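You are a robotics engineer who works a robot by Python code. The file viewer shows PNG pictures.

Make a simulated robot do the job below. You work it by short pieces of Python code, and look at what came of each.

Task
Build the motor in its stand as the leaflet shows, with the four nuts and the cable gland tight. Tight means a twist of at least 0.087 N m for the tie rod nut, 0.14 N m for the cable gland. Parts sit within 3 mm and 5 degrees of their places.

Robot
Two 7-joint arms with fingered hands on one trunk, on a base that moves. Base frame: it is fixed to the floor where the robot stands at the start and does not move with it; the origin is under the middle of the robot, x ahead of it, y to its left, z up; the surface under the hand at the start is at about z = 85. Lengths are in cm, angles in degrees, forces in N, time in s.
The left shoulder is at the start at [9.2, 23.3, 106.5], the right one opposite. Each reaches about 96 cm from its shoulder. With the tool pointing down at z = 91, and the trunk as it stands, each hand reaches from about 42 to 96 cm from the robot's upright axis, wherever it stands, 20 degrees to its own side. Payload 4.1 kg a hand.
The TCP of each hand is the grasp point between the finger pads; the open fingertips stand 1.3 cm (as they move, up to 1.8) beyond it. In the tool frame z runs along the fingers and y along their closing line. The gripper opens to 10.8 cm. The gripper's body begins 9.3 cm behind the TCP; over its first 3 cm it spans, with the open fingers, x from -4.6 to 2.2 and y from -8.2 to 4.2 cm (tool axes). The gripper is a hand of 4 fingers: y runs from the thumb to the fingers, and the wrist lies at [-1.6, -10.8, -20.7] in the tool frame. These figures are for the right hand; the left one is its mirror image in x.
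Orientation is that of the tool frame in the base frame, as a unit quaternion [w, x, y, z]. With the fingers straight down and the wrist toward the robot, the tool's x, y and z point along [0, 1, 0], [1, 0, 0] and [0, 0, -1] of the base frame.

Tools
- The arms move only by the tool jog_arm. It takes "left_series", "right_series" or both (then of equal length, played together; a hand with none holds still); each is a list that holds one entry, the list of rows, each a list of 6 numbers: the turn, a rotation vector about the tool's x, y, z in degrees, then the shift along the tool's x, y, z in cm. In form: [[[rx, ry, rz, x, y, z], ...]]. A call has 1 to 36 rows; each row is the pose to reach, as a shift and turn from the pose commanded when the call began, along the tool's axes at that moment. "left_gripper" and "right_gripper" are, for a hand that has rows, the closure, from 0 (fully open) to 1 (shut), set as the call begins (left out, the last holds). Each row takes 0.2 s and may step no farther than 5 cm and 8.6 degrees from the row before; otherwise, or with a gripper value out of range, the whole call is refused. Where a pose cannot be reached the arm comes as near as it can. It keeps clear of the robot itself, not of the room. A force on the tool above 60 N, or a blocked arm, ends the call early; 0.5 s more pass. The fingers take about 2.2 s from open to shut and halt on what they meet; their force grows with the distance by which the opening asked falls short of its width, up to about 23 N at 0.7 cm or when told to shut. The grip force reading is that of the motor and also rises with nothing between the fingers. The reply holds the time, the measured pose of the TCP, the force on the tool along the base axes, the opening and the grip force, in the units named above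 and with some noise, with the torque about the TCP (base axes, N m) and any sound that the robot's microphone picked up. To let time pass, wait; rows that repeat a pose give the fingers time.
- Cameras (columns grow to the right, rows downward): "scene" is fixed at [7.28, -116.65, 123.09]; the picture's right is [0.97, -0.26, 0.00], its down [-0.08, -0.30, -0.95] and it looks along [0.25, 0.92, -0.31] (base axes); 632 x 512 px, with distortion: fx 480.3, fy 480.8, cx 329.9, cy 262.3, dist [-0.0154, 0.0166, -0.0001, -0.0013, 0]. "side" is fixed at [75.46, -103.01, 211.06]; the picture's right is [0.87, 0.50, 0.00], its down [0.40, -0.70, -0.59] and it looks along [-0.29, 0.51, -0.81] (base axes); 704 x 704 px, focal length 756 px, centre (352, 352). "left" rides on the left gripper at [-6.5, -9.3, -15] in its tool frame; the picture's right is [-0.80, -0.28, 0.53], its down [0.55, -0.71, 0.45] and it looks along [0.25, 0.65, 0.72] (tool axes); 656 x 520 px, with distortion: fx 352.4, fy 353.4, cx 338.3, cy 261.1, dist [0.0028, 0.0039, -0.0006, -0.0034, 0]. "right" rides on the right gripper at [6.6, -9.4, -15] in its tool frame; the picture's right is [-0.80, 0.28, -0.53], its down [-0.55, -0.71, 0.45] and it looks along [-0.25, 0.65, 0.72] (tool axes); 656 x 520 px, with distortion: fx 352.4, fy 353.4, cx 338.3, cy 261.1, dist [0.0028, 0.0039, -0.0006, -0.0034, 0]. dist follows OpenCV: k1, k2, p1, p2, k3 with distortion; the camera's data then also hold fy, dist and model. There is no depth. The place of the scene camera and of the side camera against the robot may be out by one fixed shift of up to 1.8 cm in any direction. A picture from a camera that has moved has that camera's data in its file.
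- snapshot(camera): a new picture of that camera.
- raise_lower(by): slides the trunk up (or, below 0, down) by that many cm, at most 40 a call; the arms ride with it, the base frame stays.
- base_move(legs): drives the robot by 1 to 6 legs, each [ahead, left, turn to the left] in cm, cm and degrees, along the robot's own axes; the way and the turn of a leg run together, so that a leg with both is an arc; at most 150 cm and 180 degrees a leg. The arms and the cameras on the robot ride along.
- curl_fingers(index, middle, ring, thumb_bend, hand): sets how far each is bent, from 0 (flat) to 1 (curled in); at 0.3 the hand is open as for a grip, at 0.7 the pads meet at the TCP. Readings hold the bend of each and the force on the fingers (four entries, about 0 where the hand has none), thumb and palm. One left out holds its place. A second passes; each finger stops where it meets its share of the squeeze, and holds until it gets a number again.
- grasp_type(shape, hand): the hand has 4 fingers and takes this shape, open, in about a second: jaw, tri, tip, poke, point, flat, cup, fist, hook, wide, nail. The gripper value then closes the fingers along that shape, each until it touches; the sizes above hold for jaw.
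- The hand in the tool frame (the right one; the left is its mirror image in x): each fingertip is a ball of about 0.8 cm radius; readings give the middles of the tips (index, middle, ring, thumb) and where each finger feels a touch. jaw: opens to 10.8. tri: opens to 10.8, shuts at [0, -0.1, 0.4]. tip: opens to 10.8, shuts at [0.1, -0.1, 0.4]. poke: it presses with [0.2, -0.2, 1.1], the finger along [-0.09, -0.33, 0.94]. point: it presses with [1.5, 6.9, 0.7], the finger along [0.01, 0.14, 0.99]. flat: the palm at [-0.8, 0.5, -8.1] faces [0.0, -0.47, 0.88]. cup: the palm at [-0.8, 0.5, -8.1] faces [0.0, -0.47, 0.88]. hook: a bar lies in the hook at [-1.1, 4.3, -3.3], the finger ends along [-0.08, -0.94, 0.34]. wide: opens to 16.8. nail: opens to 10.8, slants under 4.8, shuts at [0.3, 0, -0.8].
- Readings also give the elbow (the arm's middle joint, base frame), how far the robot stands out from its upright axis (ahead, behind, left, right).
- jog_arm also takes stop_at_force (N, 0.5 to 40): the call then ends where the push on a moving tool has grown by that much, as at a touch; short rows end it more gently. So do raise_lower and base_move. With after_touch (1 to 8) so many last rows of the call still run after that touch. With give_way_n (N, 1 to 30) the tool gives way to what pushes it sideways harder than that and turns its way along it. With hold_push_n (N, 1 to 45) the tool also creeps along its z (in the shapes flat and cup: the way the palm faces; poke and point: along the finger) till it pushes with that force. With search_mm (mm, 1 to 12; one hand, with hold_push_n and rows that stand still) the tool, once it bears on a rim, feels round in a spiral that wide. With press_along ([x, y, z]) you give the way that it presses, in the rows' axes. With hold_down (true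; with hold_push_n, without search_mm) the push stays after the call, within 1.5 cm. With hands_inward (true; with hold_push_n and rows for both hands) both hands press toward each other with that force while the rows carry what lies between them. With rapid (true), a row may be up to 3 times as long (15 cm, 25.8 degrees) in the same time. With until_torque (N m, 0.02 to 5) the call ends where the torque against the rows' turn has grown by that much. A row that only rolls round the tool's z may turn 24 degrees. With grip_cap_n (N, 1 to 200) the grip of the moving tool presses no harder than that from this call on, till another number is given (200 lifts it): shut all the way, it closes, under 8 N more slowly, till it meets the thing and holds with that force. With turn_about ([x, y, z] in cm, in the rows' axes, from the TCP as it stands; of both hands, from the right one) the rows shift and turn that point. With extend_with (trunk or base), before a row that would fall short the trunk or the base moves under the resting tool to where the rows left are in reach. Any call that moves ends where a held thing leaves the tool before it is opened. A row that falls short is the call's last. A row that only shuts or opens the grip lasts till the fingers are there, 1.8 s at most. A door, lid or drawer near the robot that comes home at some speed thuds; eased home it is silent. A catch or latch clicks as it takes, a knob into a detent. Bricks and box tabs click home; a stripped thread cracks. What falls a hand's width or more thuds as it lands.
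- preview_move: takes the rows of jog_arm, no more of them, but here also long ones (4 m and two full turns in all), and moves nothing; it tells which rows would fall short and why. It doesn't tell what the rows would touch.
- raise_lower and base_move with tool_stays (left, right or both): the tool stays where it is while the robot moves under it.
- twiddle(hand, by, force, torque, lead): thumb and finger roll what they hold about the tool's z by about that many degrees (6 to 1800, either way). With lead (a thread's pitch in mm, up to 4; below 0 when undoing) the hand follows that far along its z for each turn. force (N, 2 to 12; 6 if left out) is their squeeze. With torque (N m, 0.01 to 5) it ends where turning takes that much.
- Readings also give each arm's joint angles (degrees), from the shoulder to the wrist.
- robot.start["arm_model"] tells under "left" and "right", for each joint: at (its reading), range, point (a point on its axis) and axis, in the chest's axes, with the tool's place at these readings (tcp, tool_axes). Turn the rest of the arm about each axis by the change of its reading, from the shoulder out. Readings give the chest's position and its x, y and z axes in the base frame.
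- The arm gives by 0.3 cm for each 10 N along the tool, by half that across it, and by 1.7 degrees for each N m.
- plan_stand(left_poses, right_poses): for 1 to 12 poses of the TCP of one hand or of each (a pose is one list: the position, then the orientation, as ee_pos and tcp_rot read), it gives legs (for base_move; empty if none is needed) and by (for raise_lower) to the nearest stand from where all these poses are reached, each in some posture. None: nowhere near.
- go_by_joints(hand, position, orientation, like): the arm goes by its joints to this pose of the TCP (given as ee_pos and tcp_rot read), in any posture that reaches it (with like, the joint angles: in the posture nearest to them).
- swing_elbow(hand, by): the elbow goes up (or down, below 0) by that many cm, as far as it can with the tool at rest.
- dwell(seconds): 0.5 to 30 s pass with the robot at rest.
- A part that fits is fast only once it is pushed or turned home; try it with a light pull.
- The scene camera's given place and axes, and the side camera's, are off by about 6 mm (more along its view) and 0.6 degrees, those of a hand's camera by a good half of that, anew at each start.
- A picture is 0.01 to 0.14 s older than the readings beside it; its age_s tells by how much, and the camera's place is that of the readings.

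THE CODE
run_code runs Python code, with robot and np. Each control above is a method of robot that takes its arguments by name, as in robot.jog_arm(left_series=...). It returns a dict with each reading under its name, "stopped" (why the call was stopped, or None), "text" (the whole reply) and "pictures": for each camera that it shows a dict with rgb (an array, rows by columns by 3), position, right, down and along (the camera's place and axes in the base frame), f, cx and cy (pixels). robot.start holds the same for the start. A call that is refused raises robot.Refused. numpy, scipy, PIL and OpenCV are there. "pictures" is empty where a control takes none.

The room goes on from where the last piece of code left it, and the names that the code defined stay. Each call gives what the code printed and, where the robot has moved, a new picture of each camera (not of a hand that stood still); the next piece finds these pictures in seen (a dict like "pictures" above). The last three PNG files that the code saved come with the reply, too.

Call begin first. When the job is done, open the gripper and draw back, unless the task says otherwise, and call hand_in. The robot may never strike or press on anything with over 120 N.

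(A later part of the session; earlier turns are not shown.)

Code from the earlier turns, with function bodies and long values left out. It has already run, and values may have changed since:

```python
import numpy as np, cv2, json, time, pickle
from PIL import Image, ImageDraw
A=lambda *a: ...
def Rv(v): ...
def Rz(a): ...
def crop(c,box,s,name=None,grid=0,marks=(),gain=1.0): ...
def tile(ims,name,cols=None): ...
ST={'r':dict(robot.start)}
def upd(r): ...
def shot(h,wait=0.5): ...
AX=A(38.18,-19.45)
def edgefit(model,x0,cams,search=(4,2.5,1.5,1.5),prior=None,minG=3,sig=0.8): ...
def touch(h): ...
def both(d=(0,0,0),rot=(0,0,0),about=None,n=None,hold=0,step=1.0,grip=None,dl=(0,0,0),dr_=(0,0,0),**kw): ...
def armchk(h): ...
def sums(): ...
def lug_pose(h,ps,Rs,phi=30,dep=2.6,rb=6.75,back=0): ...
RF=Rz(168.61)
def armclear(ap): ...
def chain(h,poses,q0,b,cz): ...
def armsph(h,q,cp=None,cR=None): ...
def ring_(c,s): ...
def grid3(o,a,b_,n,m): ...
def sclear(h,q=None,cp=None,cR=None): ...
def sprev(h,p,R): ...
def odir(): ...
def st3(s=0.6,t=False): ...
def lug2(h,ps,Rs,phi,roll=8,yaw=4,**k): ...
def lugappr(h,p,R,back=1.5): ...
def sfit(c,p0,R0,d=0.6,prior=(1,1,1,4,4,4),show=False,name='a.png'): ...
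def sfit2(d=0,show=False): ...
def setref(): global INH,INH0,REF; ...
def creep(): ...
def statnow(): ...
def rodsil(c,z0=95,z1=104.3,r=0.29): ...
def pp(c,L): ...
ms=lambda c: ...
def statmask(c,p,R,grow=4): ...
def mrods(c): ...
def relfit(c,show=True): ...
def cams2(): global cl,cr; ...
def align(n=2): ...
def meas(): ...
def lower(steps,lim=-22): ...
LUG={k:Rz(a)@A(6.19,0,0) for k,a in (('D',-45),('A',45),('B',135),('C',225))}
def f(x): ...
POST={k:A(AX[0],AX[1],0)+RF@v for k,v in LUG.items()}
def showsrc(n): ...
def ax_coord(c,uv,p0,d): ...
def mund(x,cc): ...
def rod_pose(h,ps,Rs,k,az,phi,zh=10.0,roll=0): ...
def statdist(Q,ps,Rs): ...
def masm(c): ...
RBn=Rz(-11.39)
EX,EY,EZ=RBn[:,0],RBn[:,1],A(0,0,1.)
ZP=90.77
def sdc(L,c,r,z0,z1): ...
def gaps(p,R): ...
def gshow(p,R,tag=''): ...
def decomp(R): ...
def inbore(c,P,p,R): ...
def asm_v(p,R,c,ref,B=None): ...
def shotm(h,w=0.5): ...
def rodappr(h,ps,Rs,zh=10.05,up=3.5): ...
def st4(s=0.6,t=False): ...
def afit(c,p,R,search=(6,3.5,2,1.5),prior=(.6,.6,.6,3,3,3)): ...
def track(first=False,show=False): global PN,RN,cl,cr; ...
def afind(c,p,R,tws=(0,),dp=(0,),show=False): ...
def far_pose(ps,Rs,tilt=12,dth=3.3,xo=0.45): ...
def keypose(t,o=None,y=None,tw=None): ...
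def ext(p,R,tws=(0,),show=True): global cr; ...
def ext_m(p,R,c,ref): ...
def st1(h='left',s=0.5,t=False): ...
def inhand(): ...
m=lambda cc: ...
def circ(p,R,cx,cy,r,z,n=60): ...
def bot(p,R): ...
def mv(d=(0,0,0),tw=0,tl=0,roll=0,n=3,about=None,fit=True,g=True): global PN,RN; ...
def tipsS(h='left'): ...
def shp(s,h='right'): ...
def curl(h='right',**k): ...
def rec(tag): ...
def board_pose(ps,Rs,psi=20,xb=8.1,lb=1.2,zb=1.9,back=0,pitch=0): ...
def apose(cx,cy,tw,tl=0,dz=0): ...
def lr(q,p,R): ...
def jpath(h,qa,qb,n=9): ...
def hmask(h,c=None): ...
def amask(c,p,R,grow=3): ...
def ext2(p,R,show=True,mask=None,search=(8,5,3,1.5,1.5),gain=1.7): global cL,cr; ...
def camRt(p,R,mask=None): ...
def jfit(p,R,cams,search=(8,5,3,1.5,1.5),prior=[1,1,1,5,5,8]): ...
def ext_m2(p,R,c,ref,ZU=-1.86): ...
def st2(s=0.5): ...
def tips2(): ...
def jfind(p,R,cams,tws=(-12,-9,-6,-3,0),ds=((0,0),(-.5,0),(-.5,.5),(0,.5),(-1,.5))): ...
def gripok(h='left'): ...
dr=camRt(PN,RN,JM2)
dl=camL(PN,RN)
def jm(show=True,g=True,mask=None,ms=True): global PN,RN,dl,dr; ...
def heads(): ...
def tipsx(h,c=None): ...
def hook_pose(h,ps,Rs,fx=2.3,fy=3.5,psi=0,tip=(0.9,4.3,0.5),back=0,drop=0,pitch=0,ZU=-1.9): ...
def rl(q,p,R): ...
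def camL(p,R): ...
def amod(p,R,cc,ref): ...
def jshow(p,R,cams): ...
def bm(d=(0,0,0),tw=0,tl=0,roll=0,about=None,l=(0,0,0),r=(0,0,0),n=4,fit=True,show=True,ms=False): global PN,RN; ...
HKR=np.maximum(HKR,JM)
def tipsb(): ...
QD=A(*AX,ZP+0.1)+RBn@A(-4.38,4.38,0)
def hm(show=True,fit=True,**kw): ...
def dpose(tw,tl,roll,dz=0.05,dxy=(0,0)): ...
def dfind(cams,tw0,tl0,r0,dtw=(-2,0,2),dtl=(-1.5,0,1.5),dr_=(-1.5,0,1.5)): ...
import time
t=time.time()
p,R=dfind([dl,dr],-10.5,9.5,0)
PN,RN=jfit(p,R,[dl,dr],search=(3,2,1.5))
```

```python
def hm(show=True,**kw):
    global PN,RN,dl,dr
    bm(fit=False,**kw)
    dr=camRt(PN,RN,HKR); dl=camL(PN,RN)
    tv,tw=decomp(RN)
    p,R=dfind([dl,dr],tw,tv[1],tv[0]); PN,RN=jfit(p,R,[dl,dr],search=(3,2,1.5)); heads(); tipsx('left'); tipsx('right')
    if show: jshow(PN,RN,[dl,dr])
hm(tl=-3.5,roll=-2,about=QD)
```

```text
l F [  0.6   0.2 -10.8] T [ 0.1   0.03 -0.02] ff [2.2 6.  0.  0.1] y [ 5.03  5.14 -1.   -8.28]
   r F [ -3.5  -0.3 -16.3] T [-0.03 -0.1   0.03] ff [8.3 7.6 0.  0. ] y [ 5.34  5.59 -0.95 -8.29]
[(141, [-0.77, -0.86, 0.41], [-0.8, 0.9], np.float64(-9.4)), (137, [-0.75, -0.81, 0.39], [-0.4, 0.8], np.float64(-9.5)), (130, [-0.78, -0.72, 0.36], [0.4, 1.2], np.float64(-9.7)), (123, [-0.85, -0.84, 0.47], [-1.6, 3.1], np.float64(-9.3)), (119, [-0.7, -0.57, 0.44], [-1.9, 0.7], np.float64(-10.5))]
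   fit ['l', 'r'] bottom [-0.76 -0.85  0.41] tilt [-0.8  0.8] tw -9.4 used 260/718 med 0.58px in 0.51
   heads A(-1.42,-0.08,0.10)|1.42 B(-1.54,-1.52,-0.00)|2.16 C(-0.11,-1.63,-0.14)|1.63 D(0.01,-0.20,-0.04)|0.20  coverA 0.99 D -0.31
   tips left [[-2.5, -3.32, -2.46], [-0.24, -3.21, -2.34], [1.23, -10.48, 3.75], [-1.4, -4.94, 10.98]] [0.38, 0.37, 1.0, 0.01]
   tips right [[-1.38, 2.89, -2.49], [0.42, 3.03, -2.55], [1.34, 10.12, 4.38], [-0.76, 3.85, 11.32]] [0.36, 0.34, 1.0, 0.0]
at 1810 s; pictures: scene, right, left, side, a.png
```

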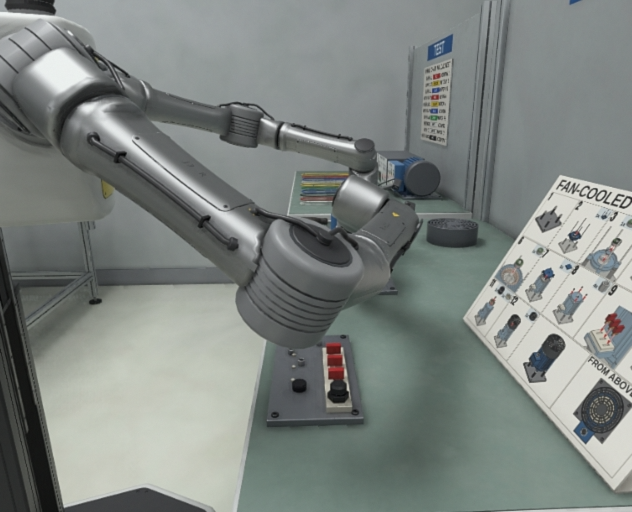

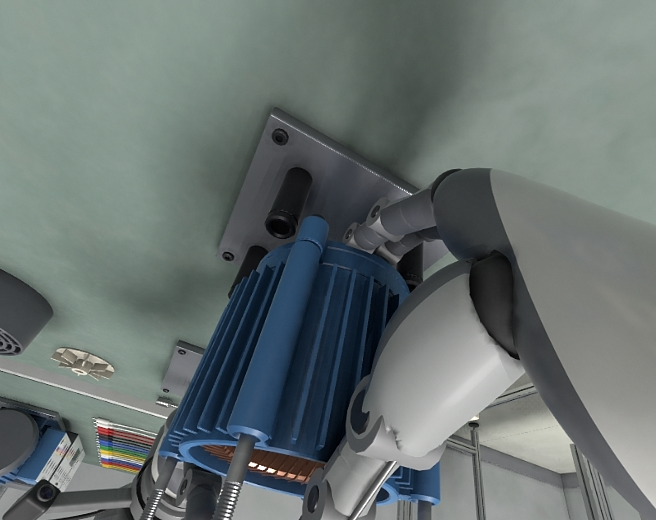

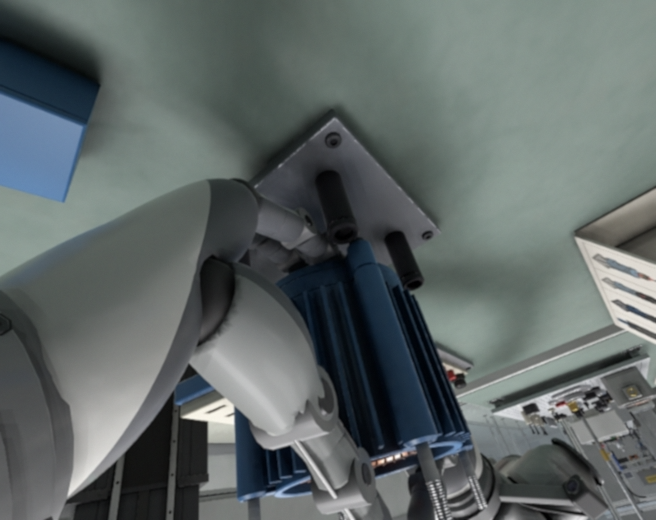

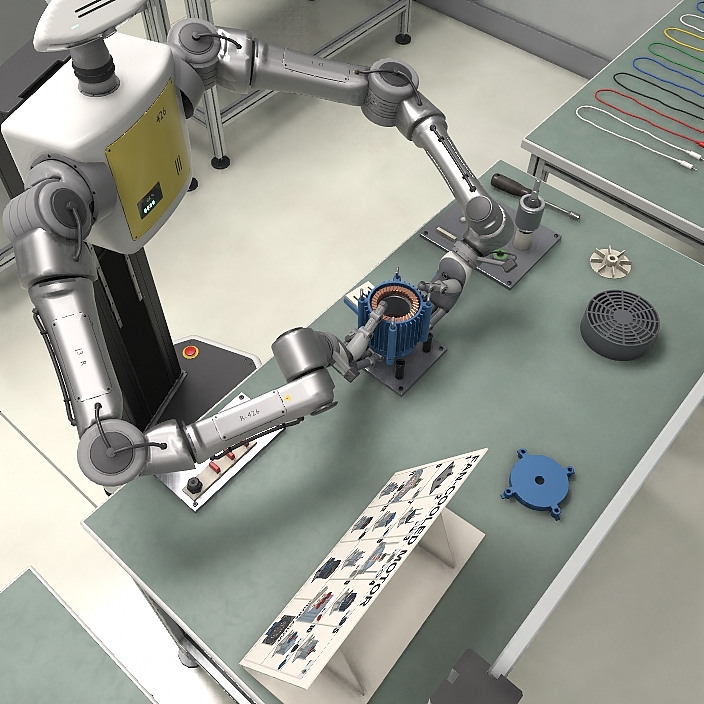

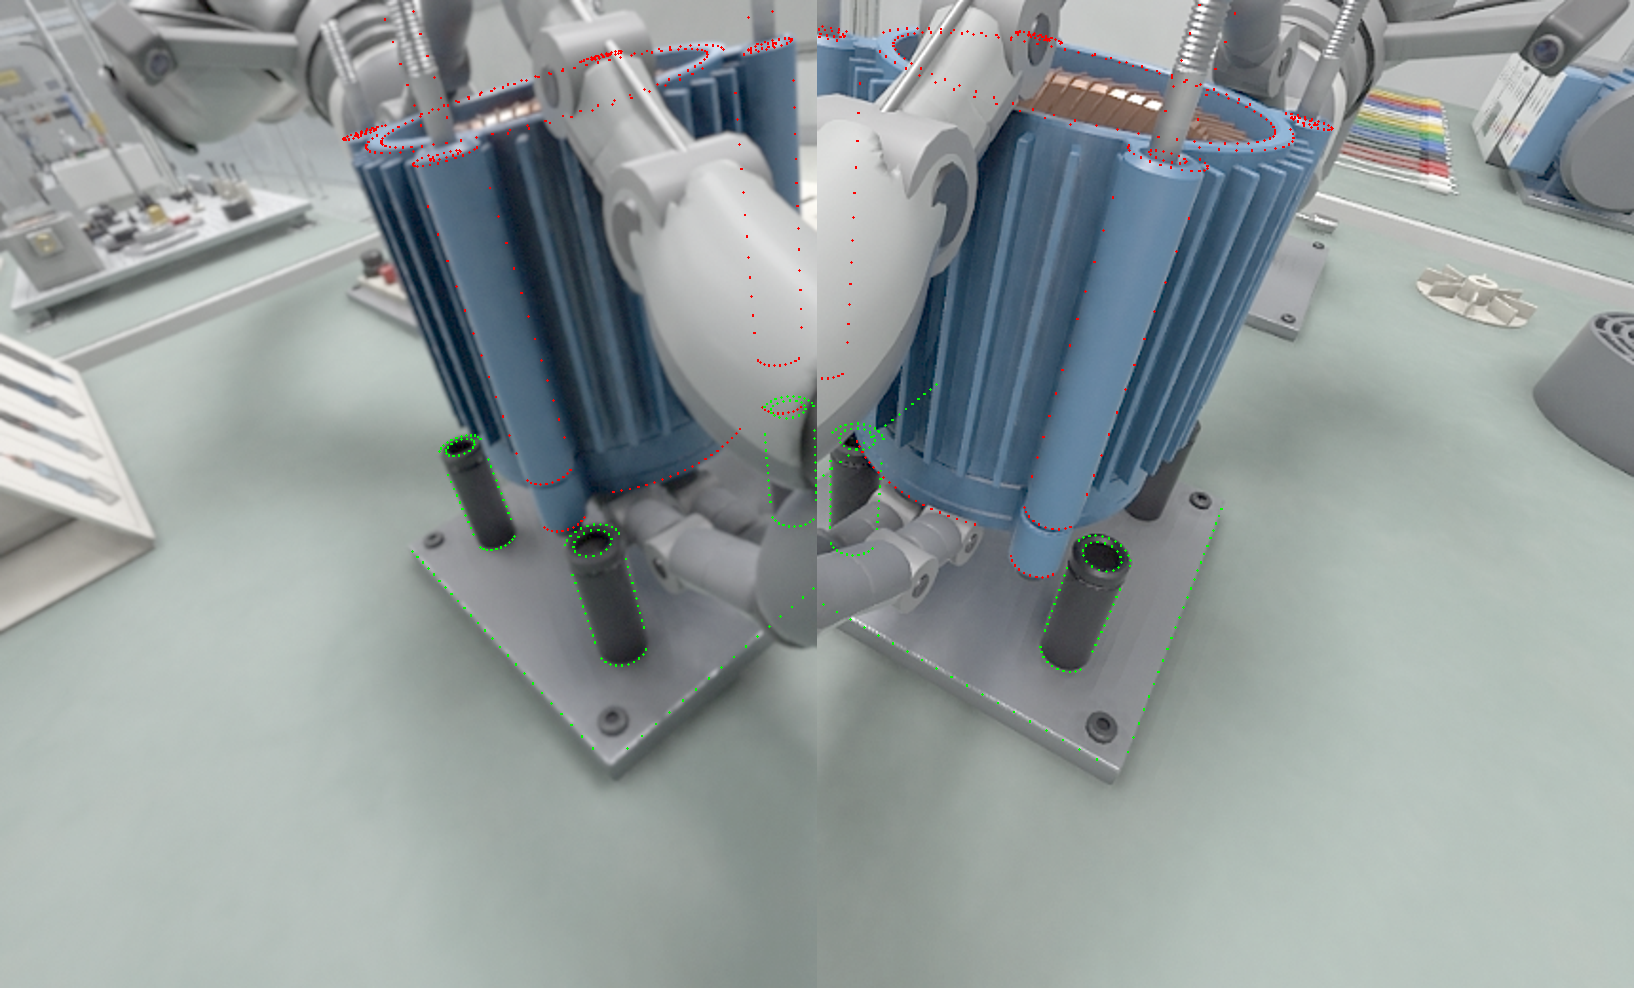

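```python
hm(tl=-3,roll=-3.5,about=QD)
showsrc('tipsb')
```

```text
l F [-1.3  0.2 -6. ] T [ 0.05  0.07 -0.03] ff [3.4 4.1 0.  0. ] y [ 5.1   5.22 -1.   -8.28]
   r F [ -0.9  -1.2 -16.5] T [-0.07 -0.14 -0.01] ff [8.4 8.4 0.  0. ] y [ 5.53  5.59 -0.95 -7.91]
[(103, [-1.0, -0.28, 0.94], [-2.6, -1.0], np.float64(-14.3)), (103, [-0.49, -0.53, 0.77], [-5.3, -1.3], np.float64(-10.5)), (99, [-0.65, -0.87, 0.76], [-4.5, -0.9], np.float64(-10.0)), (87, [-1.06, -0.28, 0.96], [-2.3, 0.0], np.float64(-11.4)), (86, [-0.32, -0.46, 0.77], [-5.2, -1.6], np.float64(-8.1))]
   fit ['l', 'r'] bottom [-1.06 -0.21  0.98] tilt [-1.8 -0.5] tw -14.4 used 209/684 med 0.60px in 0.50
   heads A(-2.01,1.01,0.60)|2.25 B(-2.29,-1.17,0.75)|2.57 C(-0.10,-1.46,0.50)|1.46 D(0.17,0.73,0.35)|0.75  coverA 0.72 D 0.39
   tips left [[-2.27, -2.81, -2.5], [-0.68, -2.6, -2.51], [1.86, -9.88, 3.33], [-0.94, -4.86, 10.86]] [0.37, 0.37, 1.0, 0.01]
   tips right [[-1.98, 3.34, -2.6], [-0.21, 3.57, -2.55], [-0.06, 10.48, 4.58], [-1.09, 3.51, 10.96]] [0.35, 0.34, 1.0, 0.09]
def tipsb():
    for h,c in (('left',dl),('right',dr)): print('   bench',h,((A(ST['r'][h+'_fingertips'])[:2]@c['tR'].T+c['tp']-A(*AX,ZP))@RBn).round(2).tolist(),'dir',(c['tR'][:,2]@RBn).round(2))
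at 1814 s; pictures: scene, right, left, side, a.png
```

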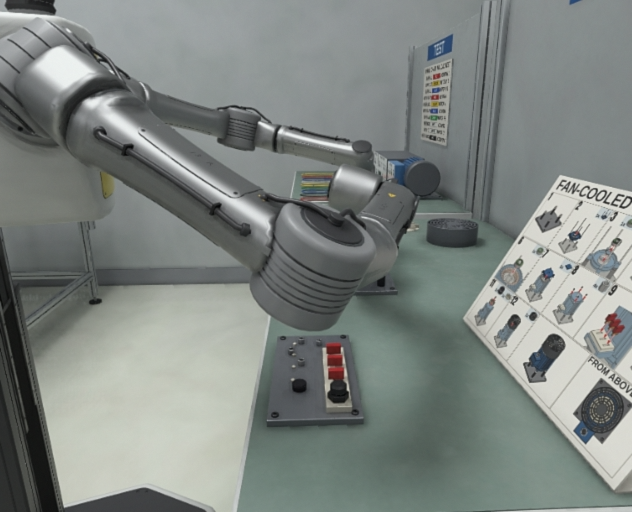

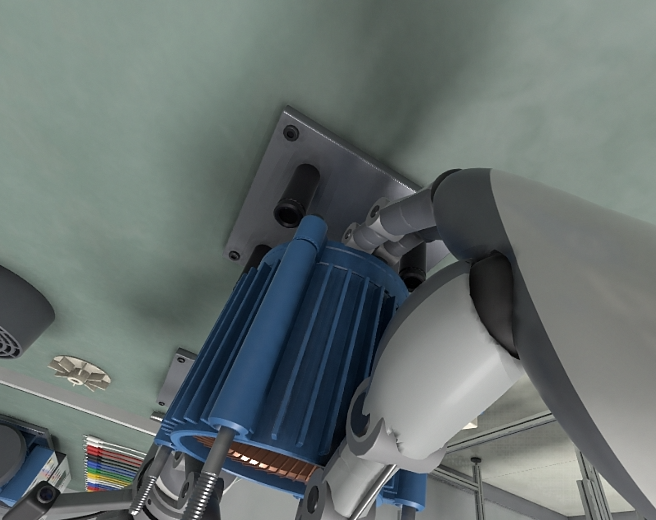

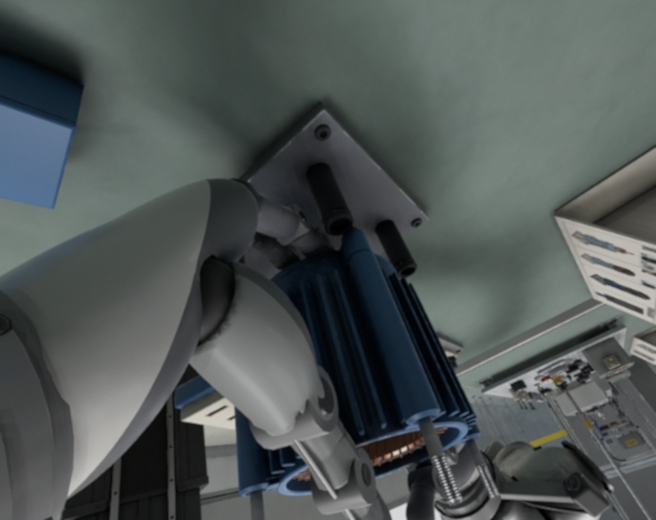

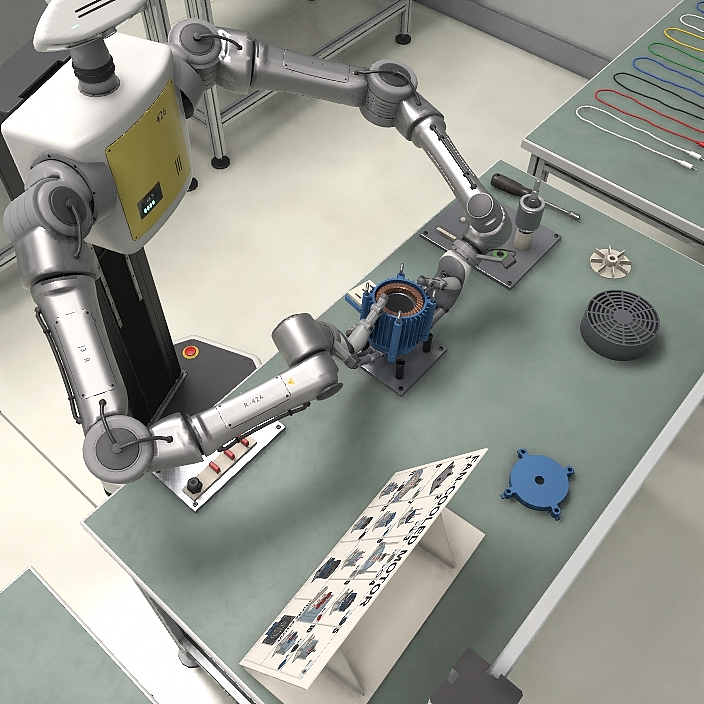

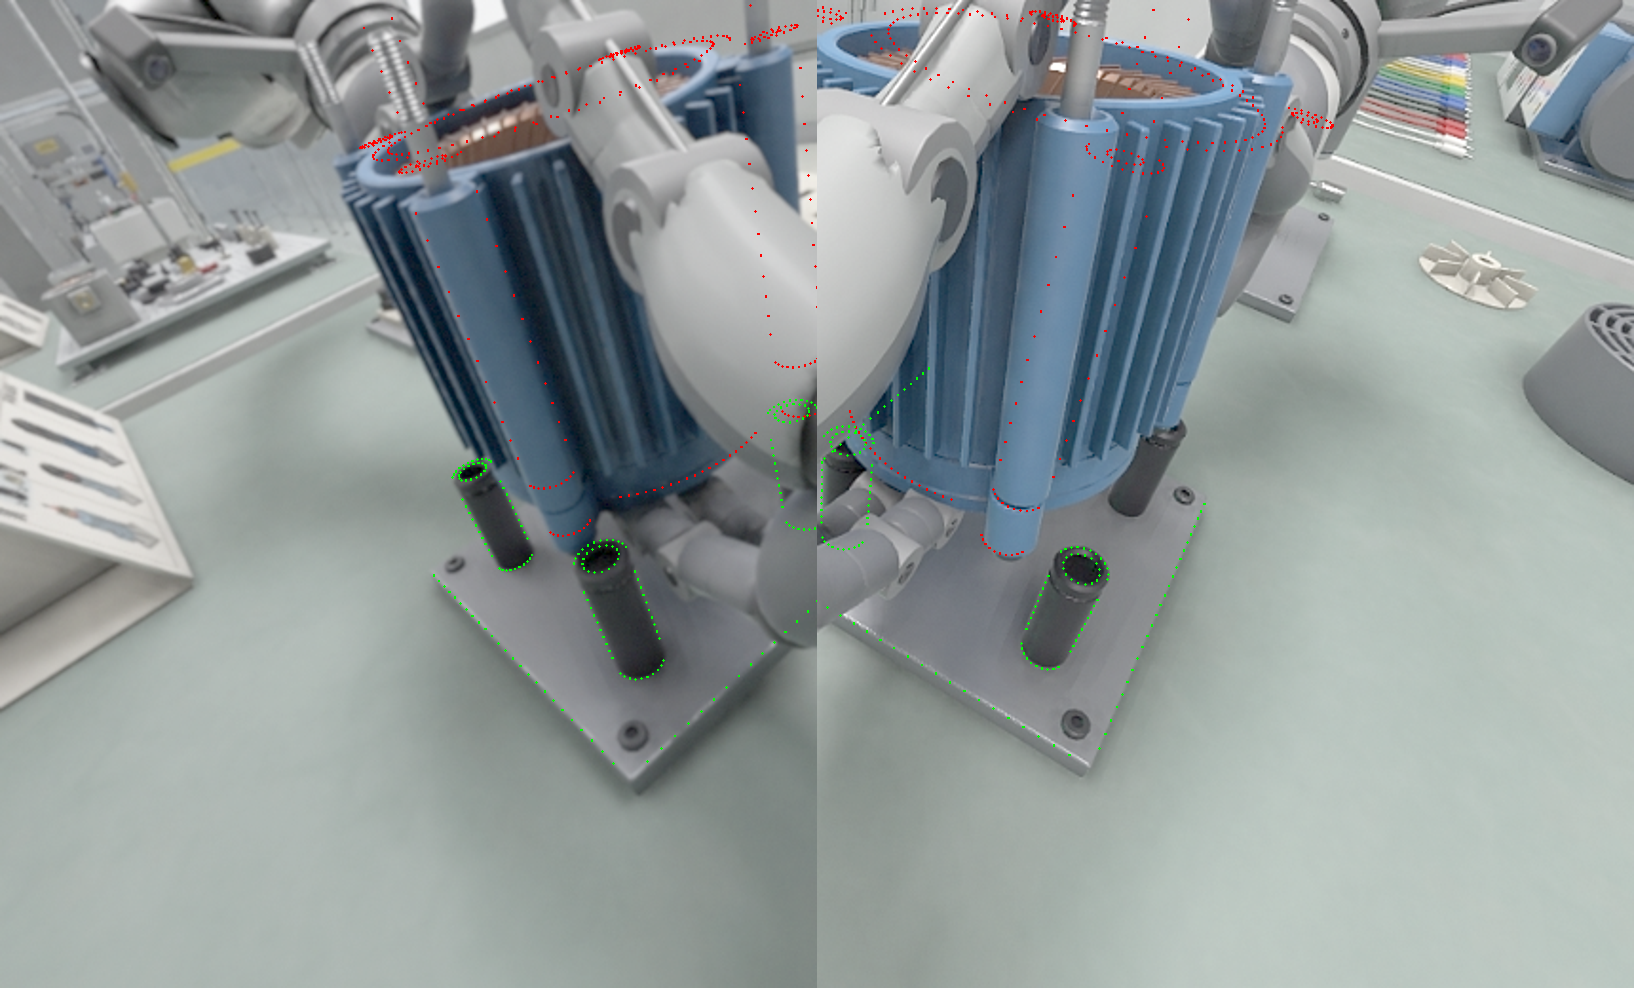

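```python
ims=[]
for i in range(3):
    st2(0.5)
    a=shot('left',0); b=shot('right',0)
    ims+= [crop(a,(226,0,656,520),1.0,gain=1.9).rotate(180),crop(b,(0,0,430,520),1.0,gain=1.9).rotate(180)]
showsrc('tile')
tile(ims,'a.png',3) if False else None
W=Image.new('RGB',(430*3,1040))
for i in range(3):
    W.paste(ims[2*i],(430*i,0)); W.paste(ims[2*i+1],(430*i,520))
W.save('a.png')
print(ST['r']['right_bend'],ST['r']['left_bend'],touch('right'),touch('left'))
```

```text
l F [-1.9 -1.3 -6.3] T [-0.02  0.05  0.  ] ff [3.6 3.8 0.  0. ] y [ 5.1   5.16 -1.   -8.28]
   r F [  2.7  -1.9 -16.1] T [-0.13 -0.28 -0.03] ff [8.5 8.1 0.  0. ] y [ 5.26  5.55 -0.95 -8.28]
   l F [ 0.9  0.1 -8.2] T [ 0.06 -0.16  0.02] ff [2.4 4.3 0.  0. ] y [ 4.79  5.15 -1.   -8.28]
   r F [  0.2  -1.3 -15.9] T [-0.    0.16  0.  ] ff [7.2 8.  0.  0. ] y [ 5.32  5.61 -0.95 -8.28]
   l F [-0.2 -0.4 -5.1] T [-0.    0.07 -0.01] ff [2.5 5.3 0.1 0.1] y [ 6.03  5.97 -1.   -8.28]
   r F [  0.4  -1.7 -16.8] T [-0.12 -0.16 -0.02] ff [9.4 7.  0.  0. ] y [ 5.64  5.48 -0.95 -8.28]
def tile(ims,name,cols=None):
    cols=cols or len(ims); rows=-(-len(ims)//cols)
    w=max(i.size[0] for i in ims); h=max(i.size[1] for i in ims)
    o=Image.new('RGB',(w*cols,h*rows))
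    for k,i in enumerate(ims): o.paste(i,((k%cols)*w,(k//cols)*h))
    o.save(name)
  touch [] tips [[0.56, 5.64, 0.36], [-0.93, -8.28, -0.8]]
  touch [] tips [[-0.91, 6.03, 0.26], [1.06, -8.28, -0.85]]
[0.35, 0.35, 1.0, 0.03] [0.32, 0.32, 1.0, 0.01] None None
at 1817 s; pictures: scene, left, side, a.png
```

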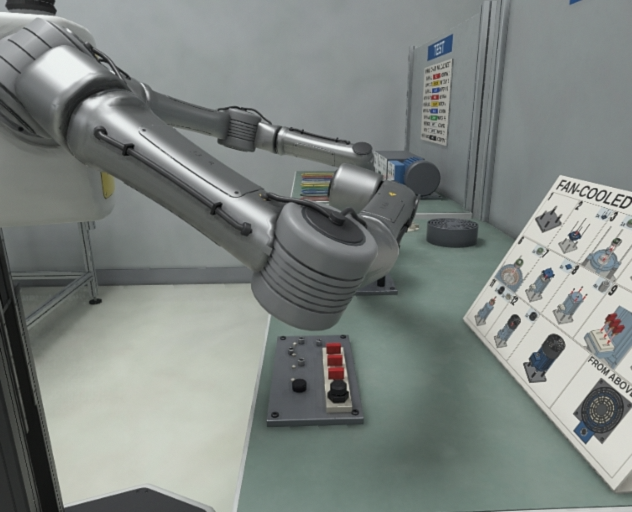

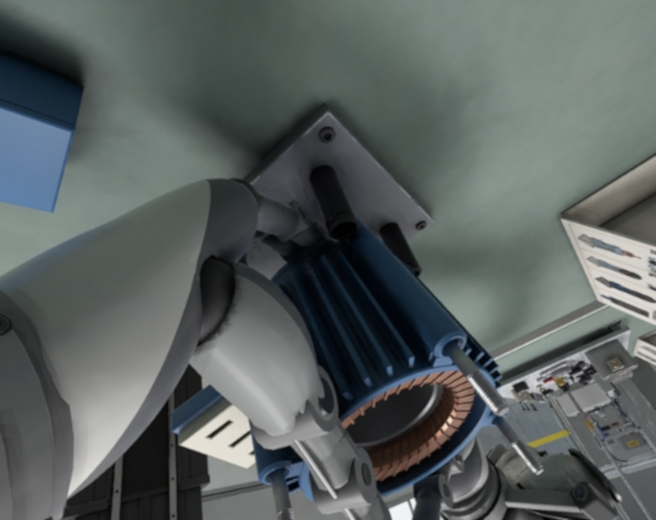

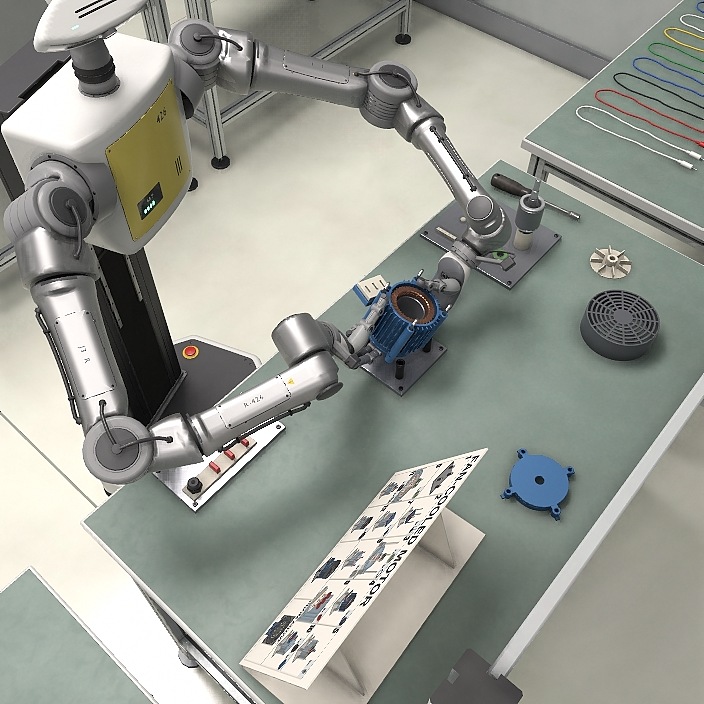

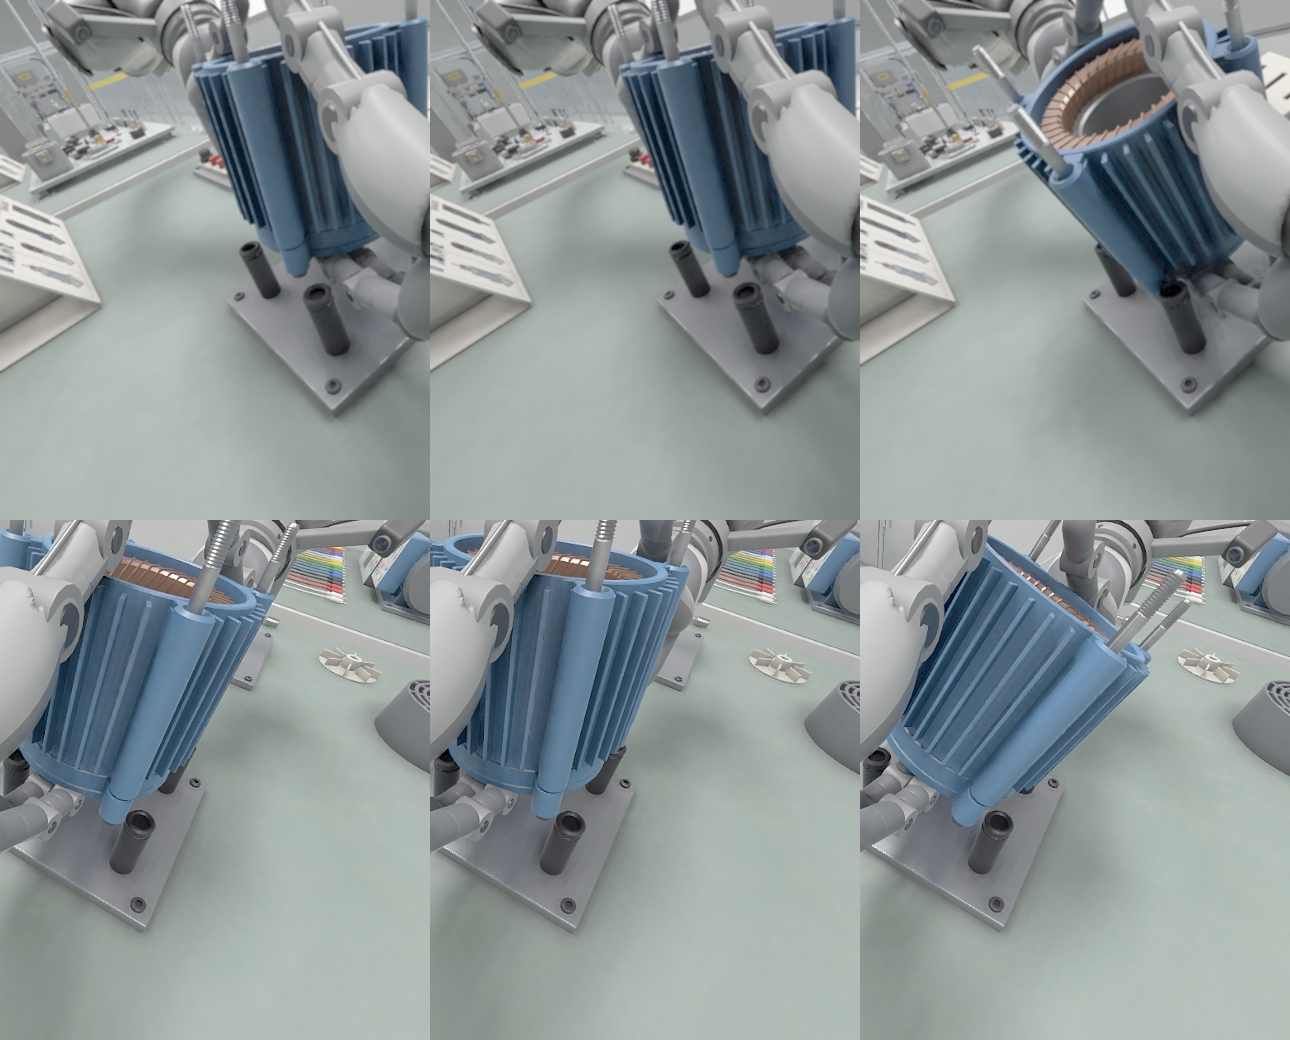

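```python
st2(0.5)
a=shot('left',0); b=shot('right',0); st2(0.5); a2=shot('left',0); b2=shot('right',0)
print(np.abs(a['rgb'].astype(float)-a2['rgb']).mean(),np.abs(b['rgb'].astype(float)-b2['rgb']).mean())
tile([crop(a2,(226,0,656,520),1.9,gain=1.9).rotate(180),crop(b2,(0,0,430,520),1.9,gain=1.9).rotate(180)],'a.png')
print(ST['r']['right_bend'],ST['r']['left_bend']); touch('right'); touch('left'); print(ST['r']['text'][-600:])
```

```text
l F [ -0.1  -2.4 -18.6] T [-0.    0.07  0.01] ff [10.8  8.5  0.   0. ] y [ 6.42  5.93 -1.   -8.28]
   r F [ -5.3  -2.5 -11.3] T [-0.14  0.22  0.01] ff [10.6  1.3  0.1  0. ] y [ 5.6   5.45 -0.95 -8.28]
   l F [-0.2 -0.2 -5.4] T [0.01 0.03 0.04] ff [0.4 3.4 0.  0.1] y [ 4.96  5.12 -1.   -8.28]
   r F [  0.4  -1.4 -17.3] T [-0.01 -0.28 -0.02] ff [10.2  9.   0.1  0.1] y [ 5.44  5.7  -0.95 -8.28]
13.774412718886804 11.553657559412132
[0.36, 0.33, 1.0, 0.03] [0.39, 0.38, 1.0, 0.01]
  touch [] tips [[0.46, 5.44, 0.45], [-0.93, -8.28, -0.8]]
  touch [] tips [[-0.86, 4.96, 0.5], [1.06, -8.28, -0.85]]
taken
at 1819 s; pictures: scene, left, side, a.png
```

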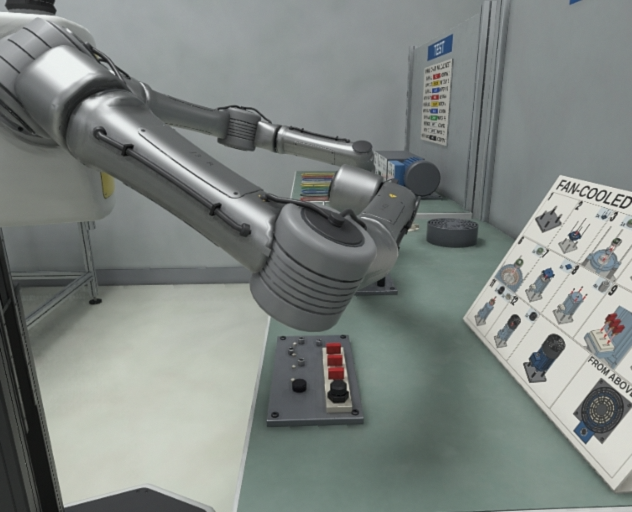

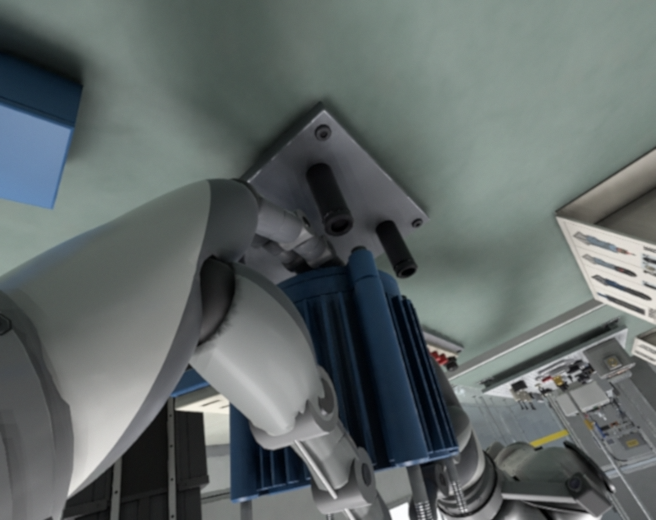

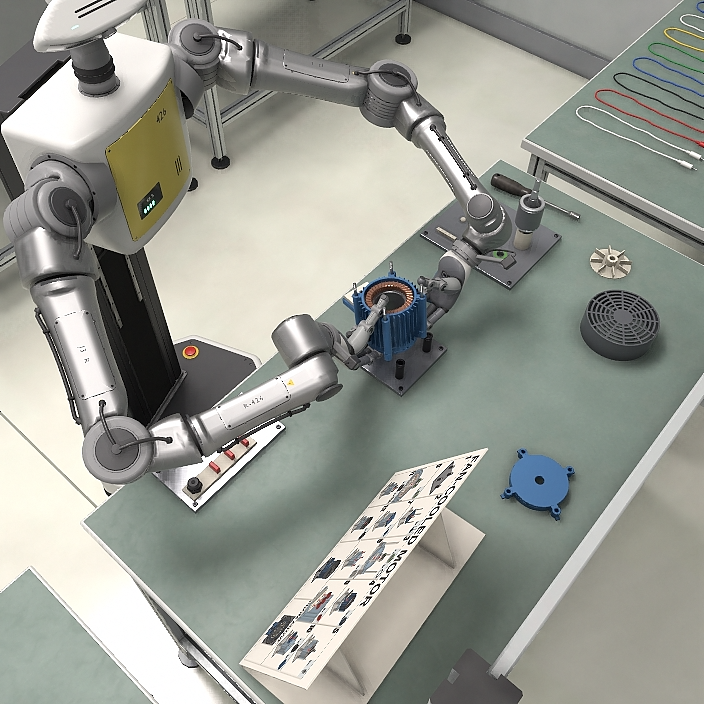

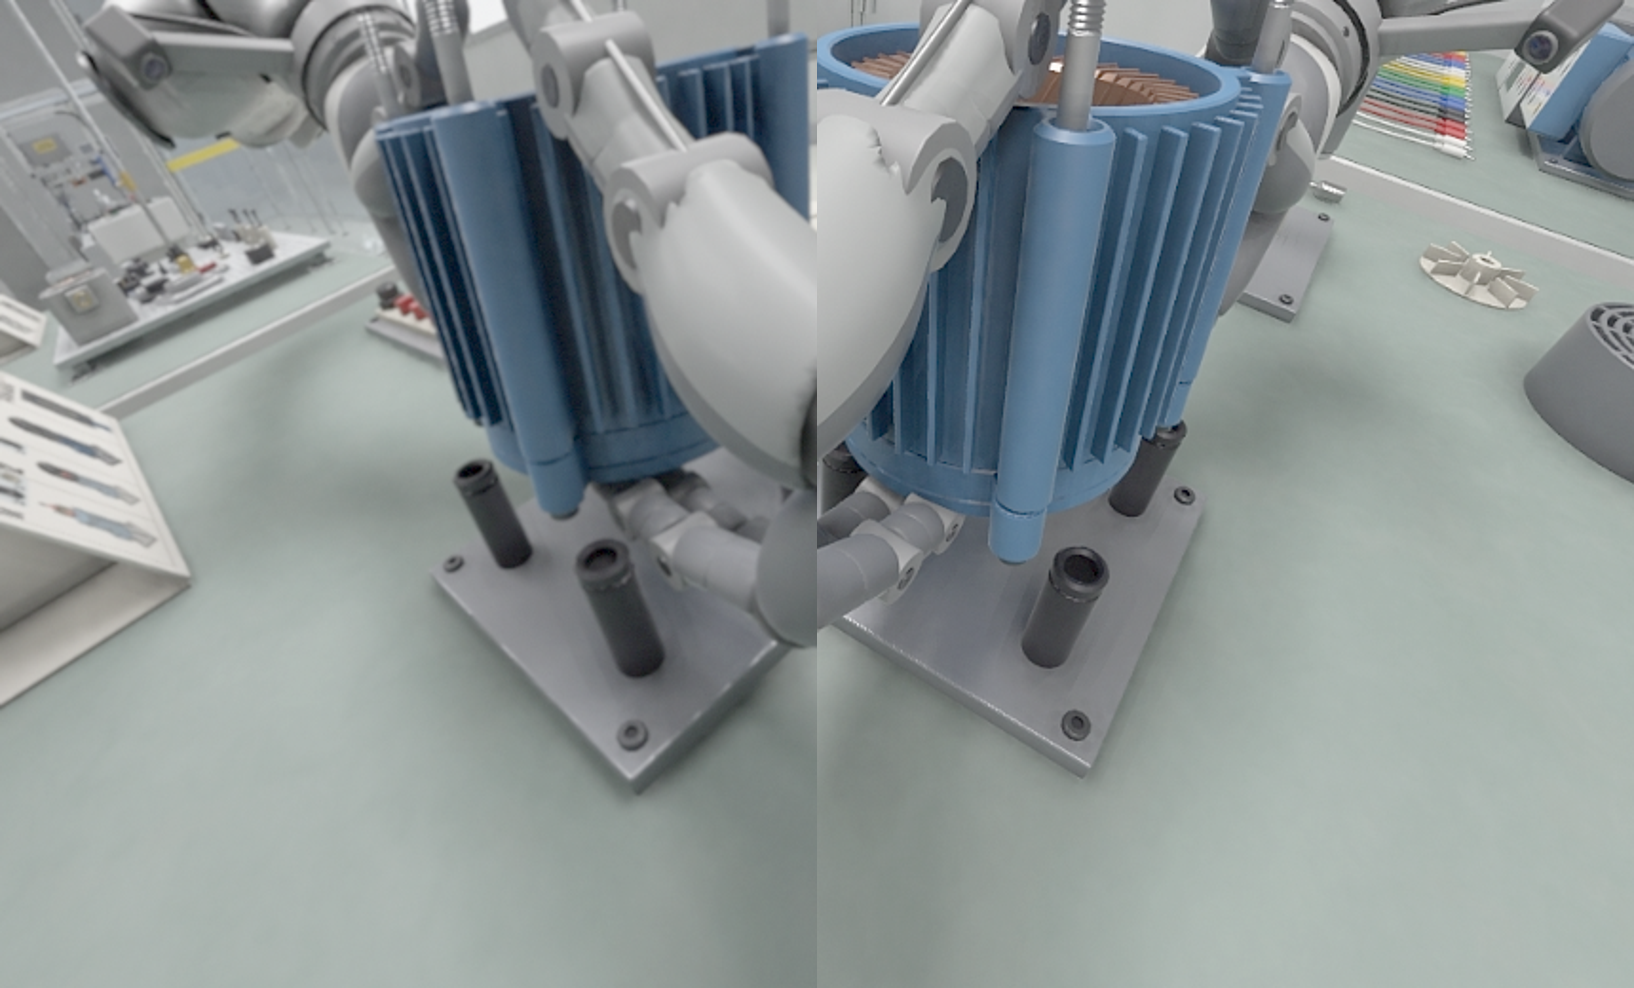

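```python
both((0,0,0),EY*1.5+EX*5.5,about=QD,n=5,hold=2)
print(ST['r']['stopped'])
for i in range(4): st2(0.5)
a=shot('left',0); b=shot('right',0); st2(0.5); a2=shot('left',0); b2=shot('right',0)
print(np.abs(a['rgb'].astype(float)-a2['rgb']).mean(),np.abs(b['rgb'].astype(float)-b2['rgb']).mean())
tile([crop(a2,(226,0,656,520),1.9,gain=1.9).rotate(180),crop(b2,(0,0,430,520),1.9,gain=1.9).rotate(180)],'a.png')
```

```text
None
   l F [ 0.3 -0.5 -9.8] T [ 0.06 -0.12 -0.02] ff [3.7 6.2 0.  0. ] y [ 5.32  5.4  -1.   -8.28]
   r F [ -1.5  -0.3 -11.2] T [-0.03  0.08 -0.03] ff [2.1 8.1 0.  0.1] y [ 5.36  5.44 -0.95 -8.28]
   l F [-0.4 -0.1 -9.8] T [ 0.02  0.01 -0.02] ff [3.8 6.2 0.  0. ] y [ 5.32  5.4  -1.   -8.28]
   r F [  1.7   0.6 -10. ] T [-0.01 -0.27 -0.01] ff [3.2 7.4 0.1 0. ] y [ 5.48  5.46 -0.95 -8.28]
   l F [ 0.4 -0.1 -9.6] T [ 0.05 -0.08  0.02] ff [3.6 5.4 0.1 0.1] y [ 5.32  5.4  -1.   -8.28]
   r F [ -0.6   0.1 -11.5] T [0.02 0.05 0.01] ff [4.1 7.4 0.1 0.1] y [ 5.29  5.43 -0.95 -8.28]
   l F [ 0.6 -0.  -9.9] T [ 0.03 -0.05 -0.04] ff [5.  6.6 0.  0. ] y [ 5.37  5.4  -1.   -8.28]
   r F [ 0.9  0.  -9.7] T [-0.08 -0.29 -0.02] ff [1.1 9.3 0.  0. ] y [ 5.59  5.51 -0.95 -8.28]
   l F [  0.4  -0.3 -10.3] T [ 0.06 -0.06 -0.01] ff [3.5 5.2 0.  0.1] y [ 5.32  5.4  -1.   -8.28]
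   r F [ -1.1  -0.3 -11.2] T [-0.03 -0.02  0.02] ff [4.6 7.2 0.1 0. ] y [ 5.32  5.44 -0.95 -8.28]
4.601817542213884 13.563936444652908
at 1824 s; pictures: scene, right, left, side, a.png
```

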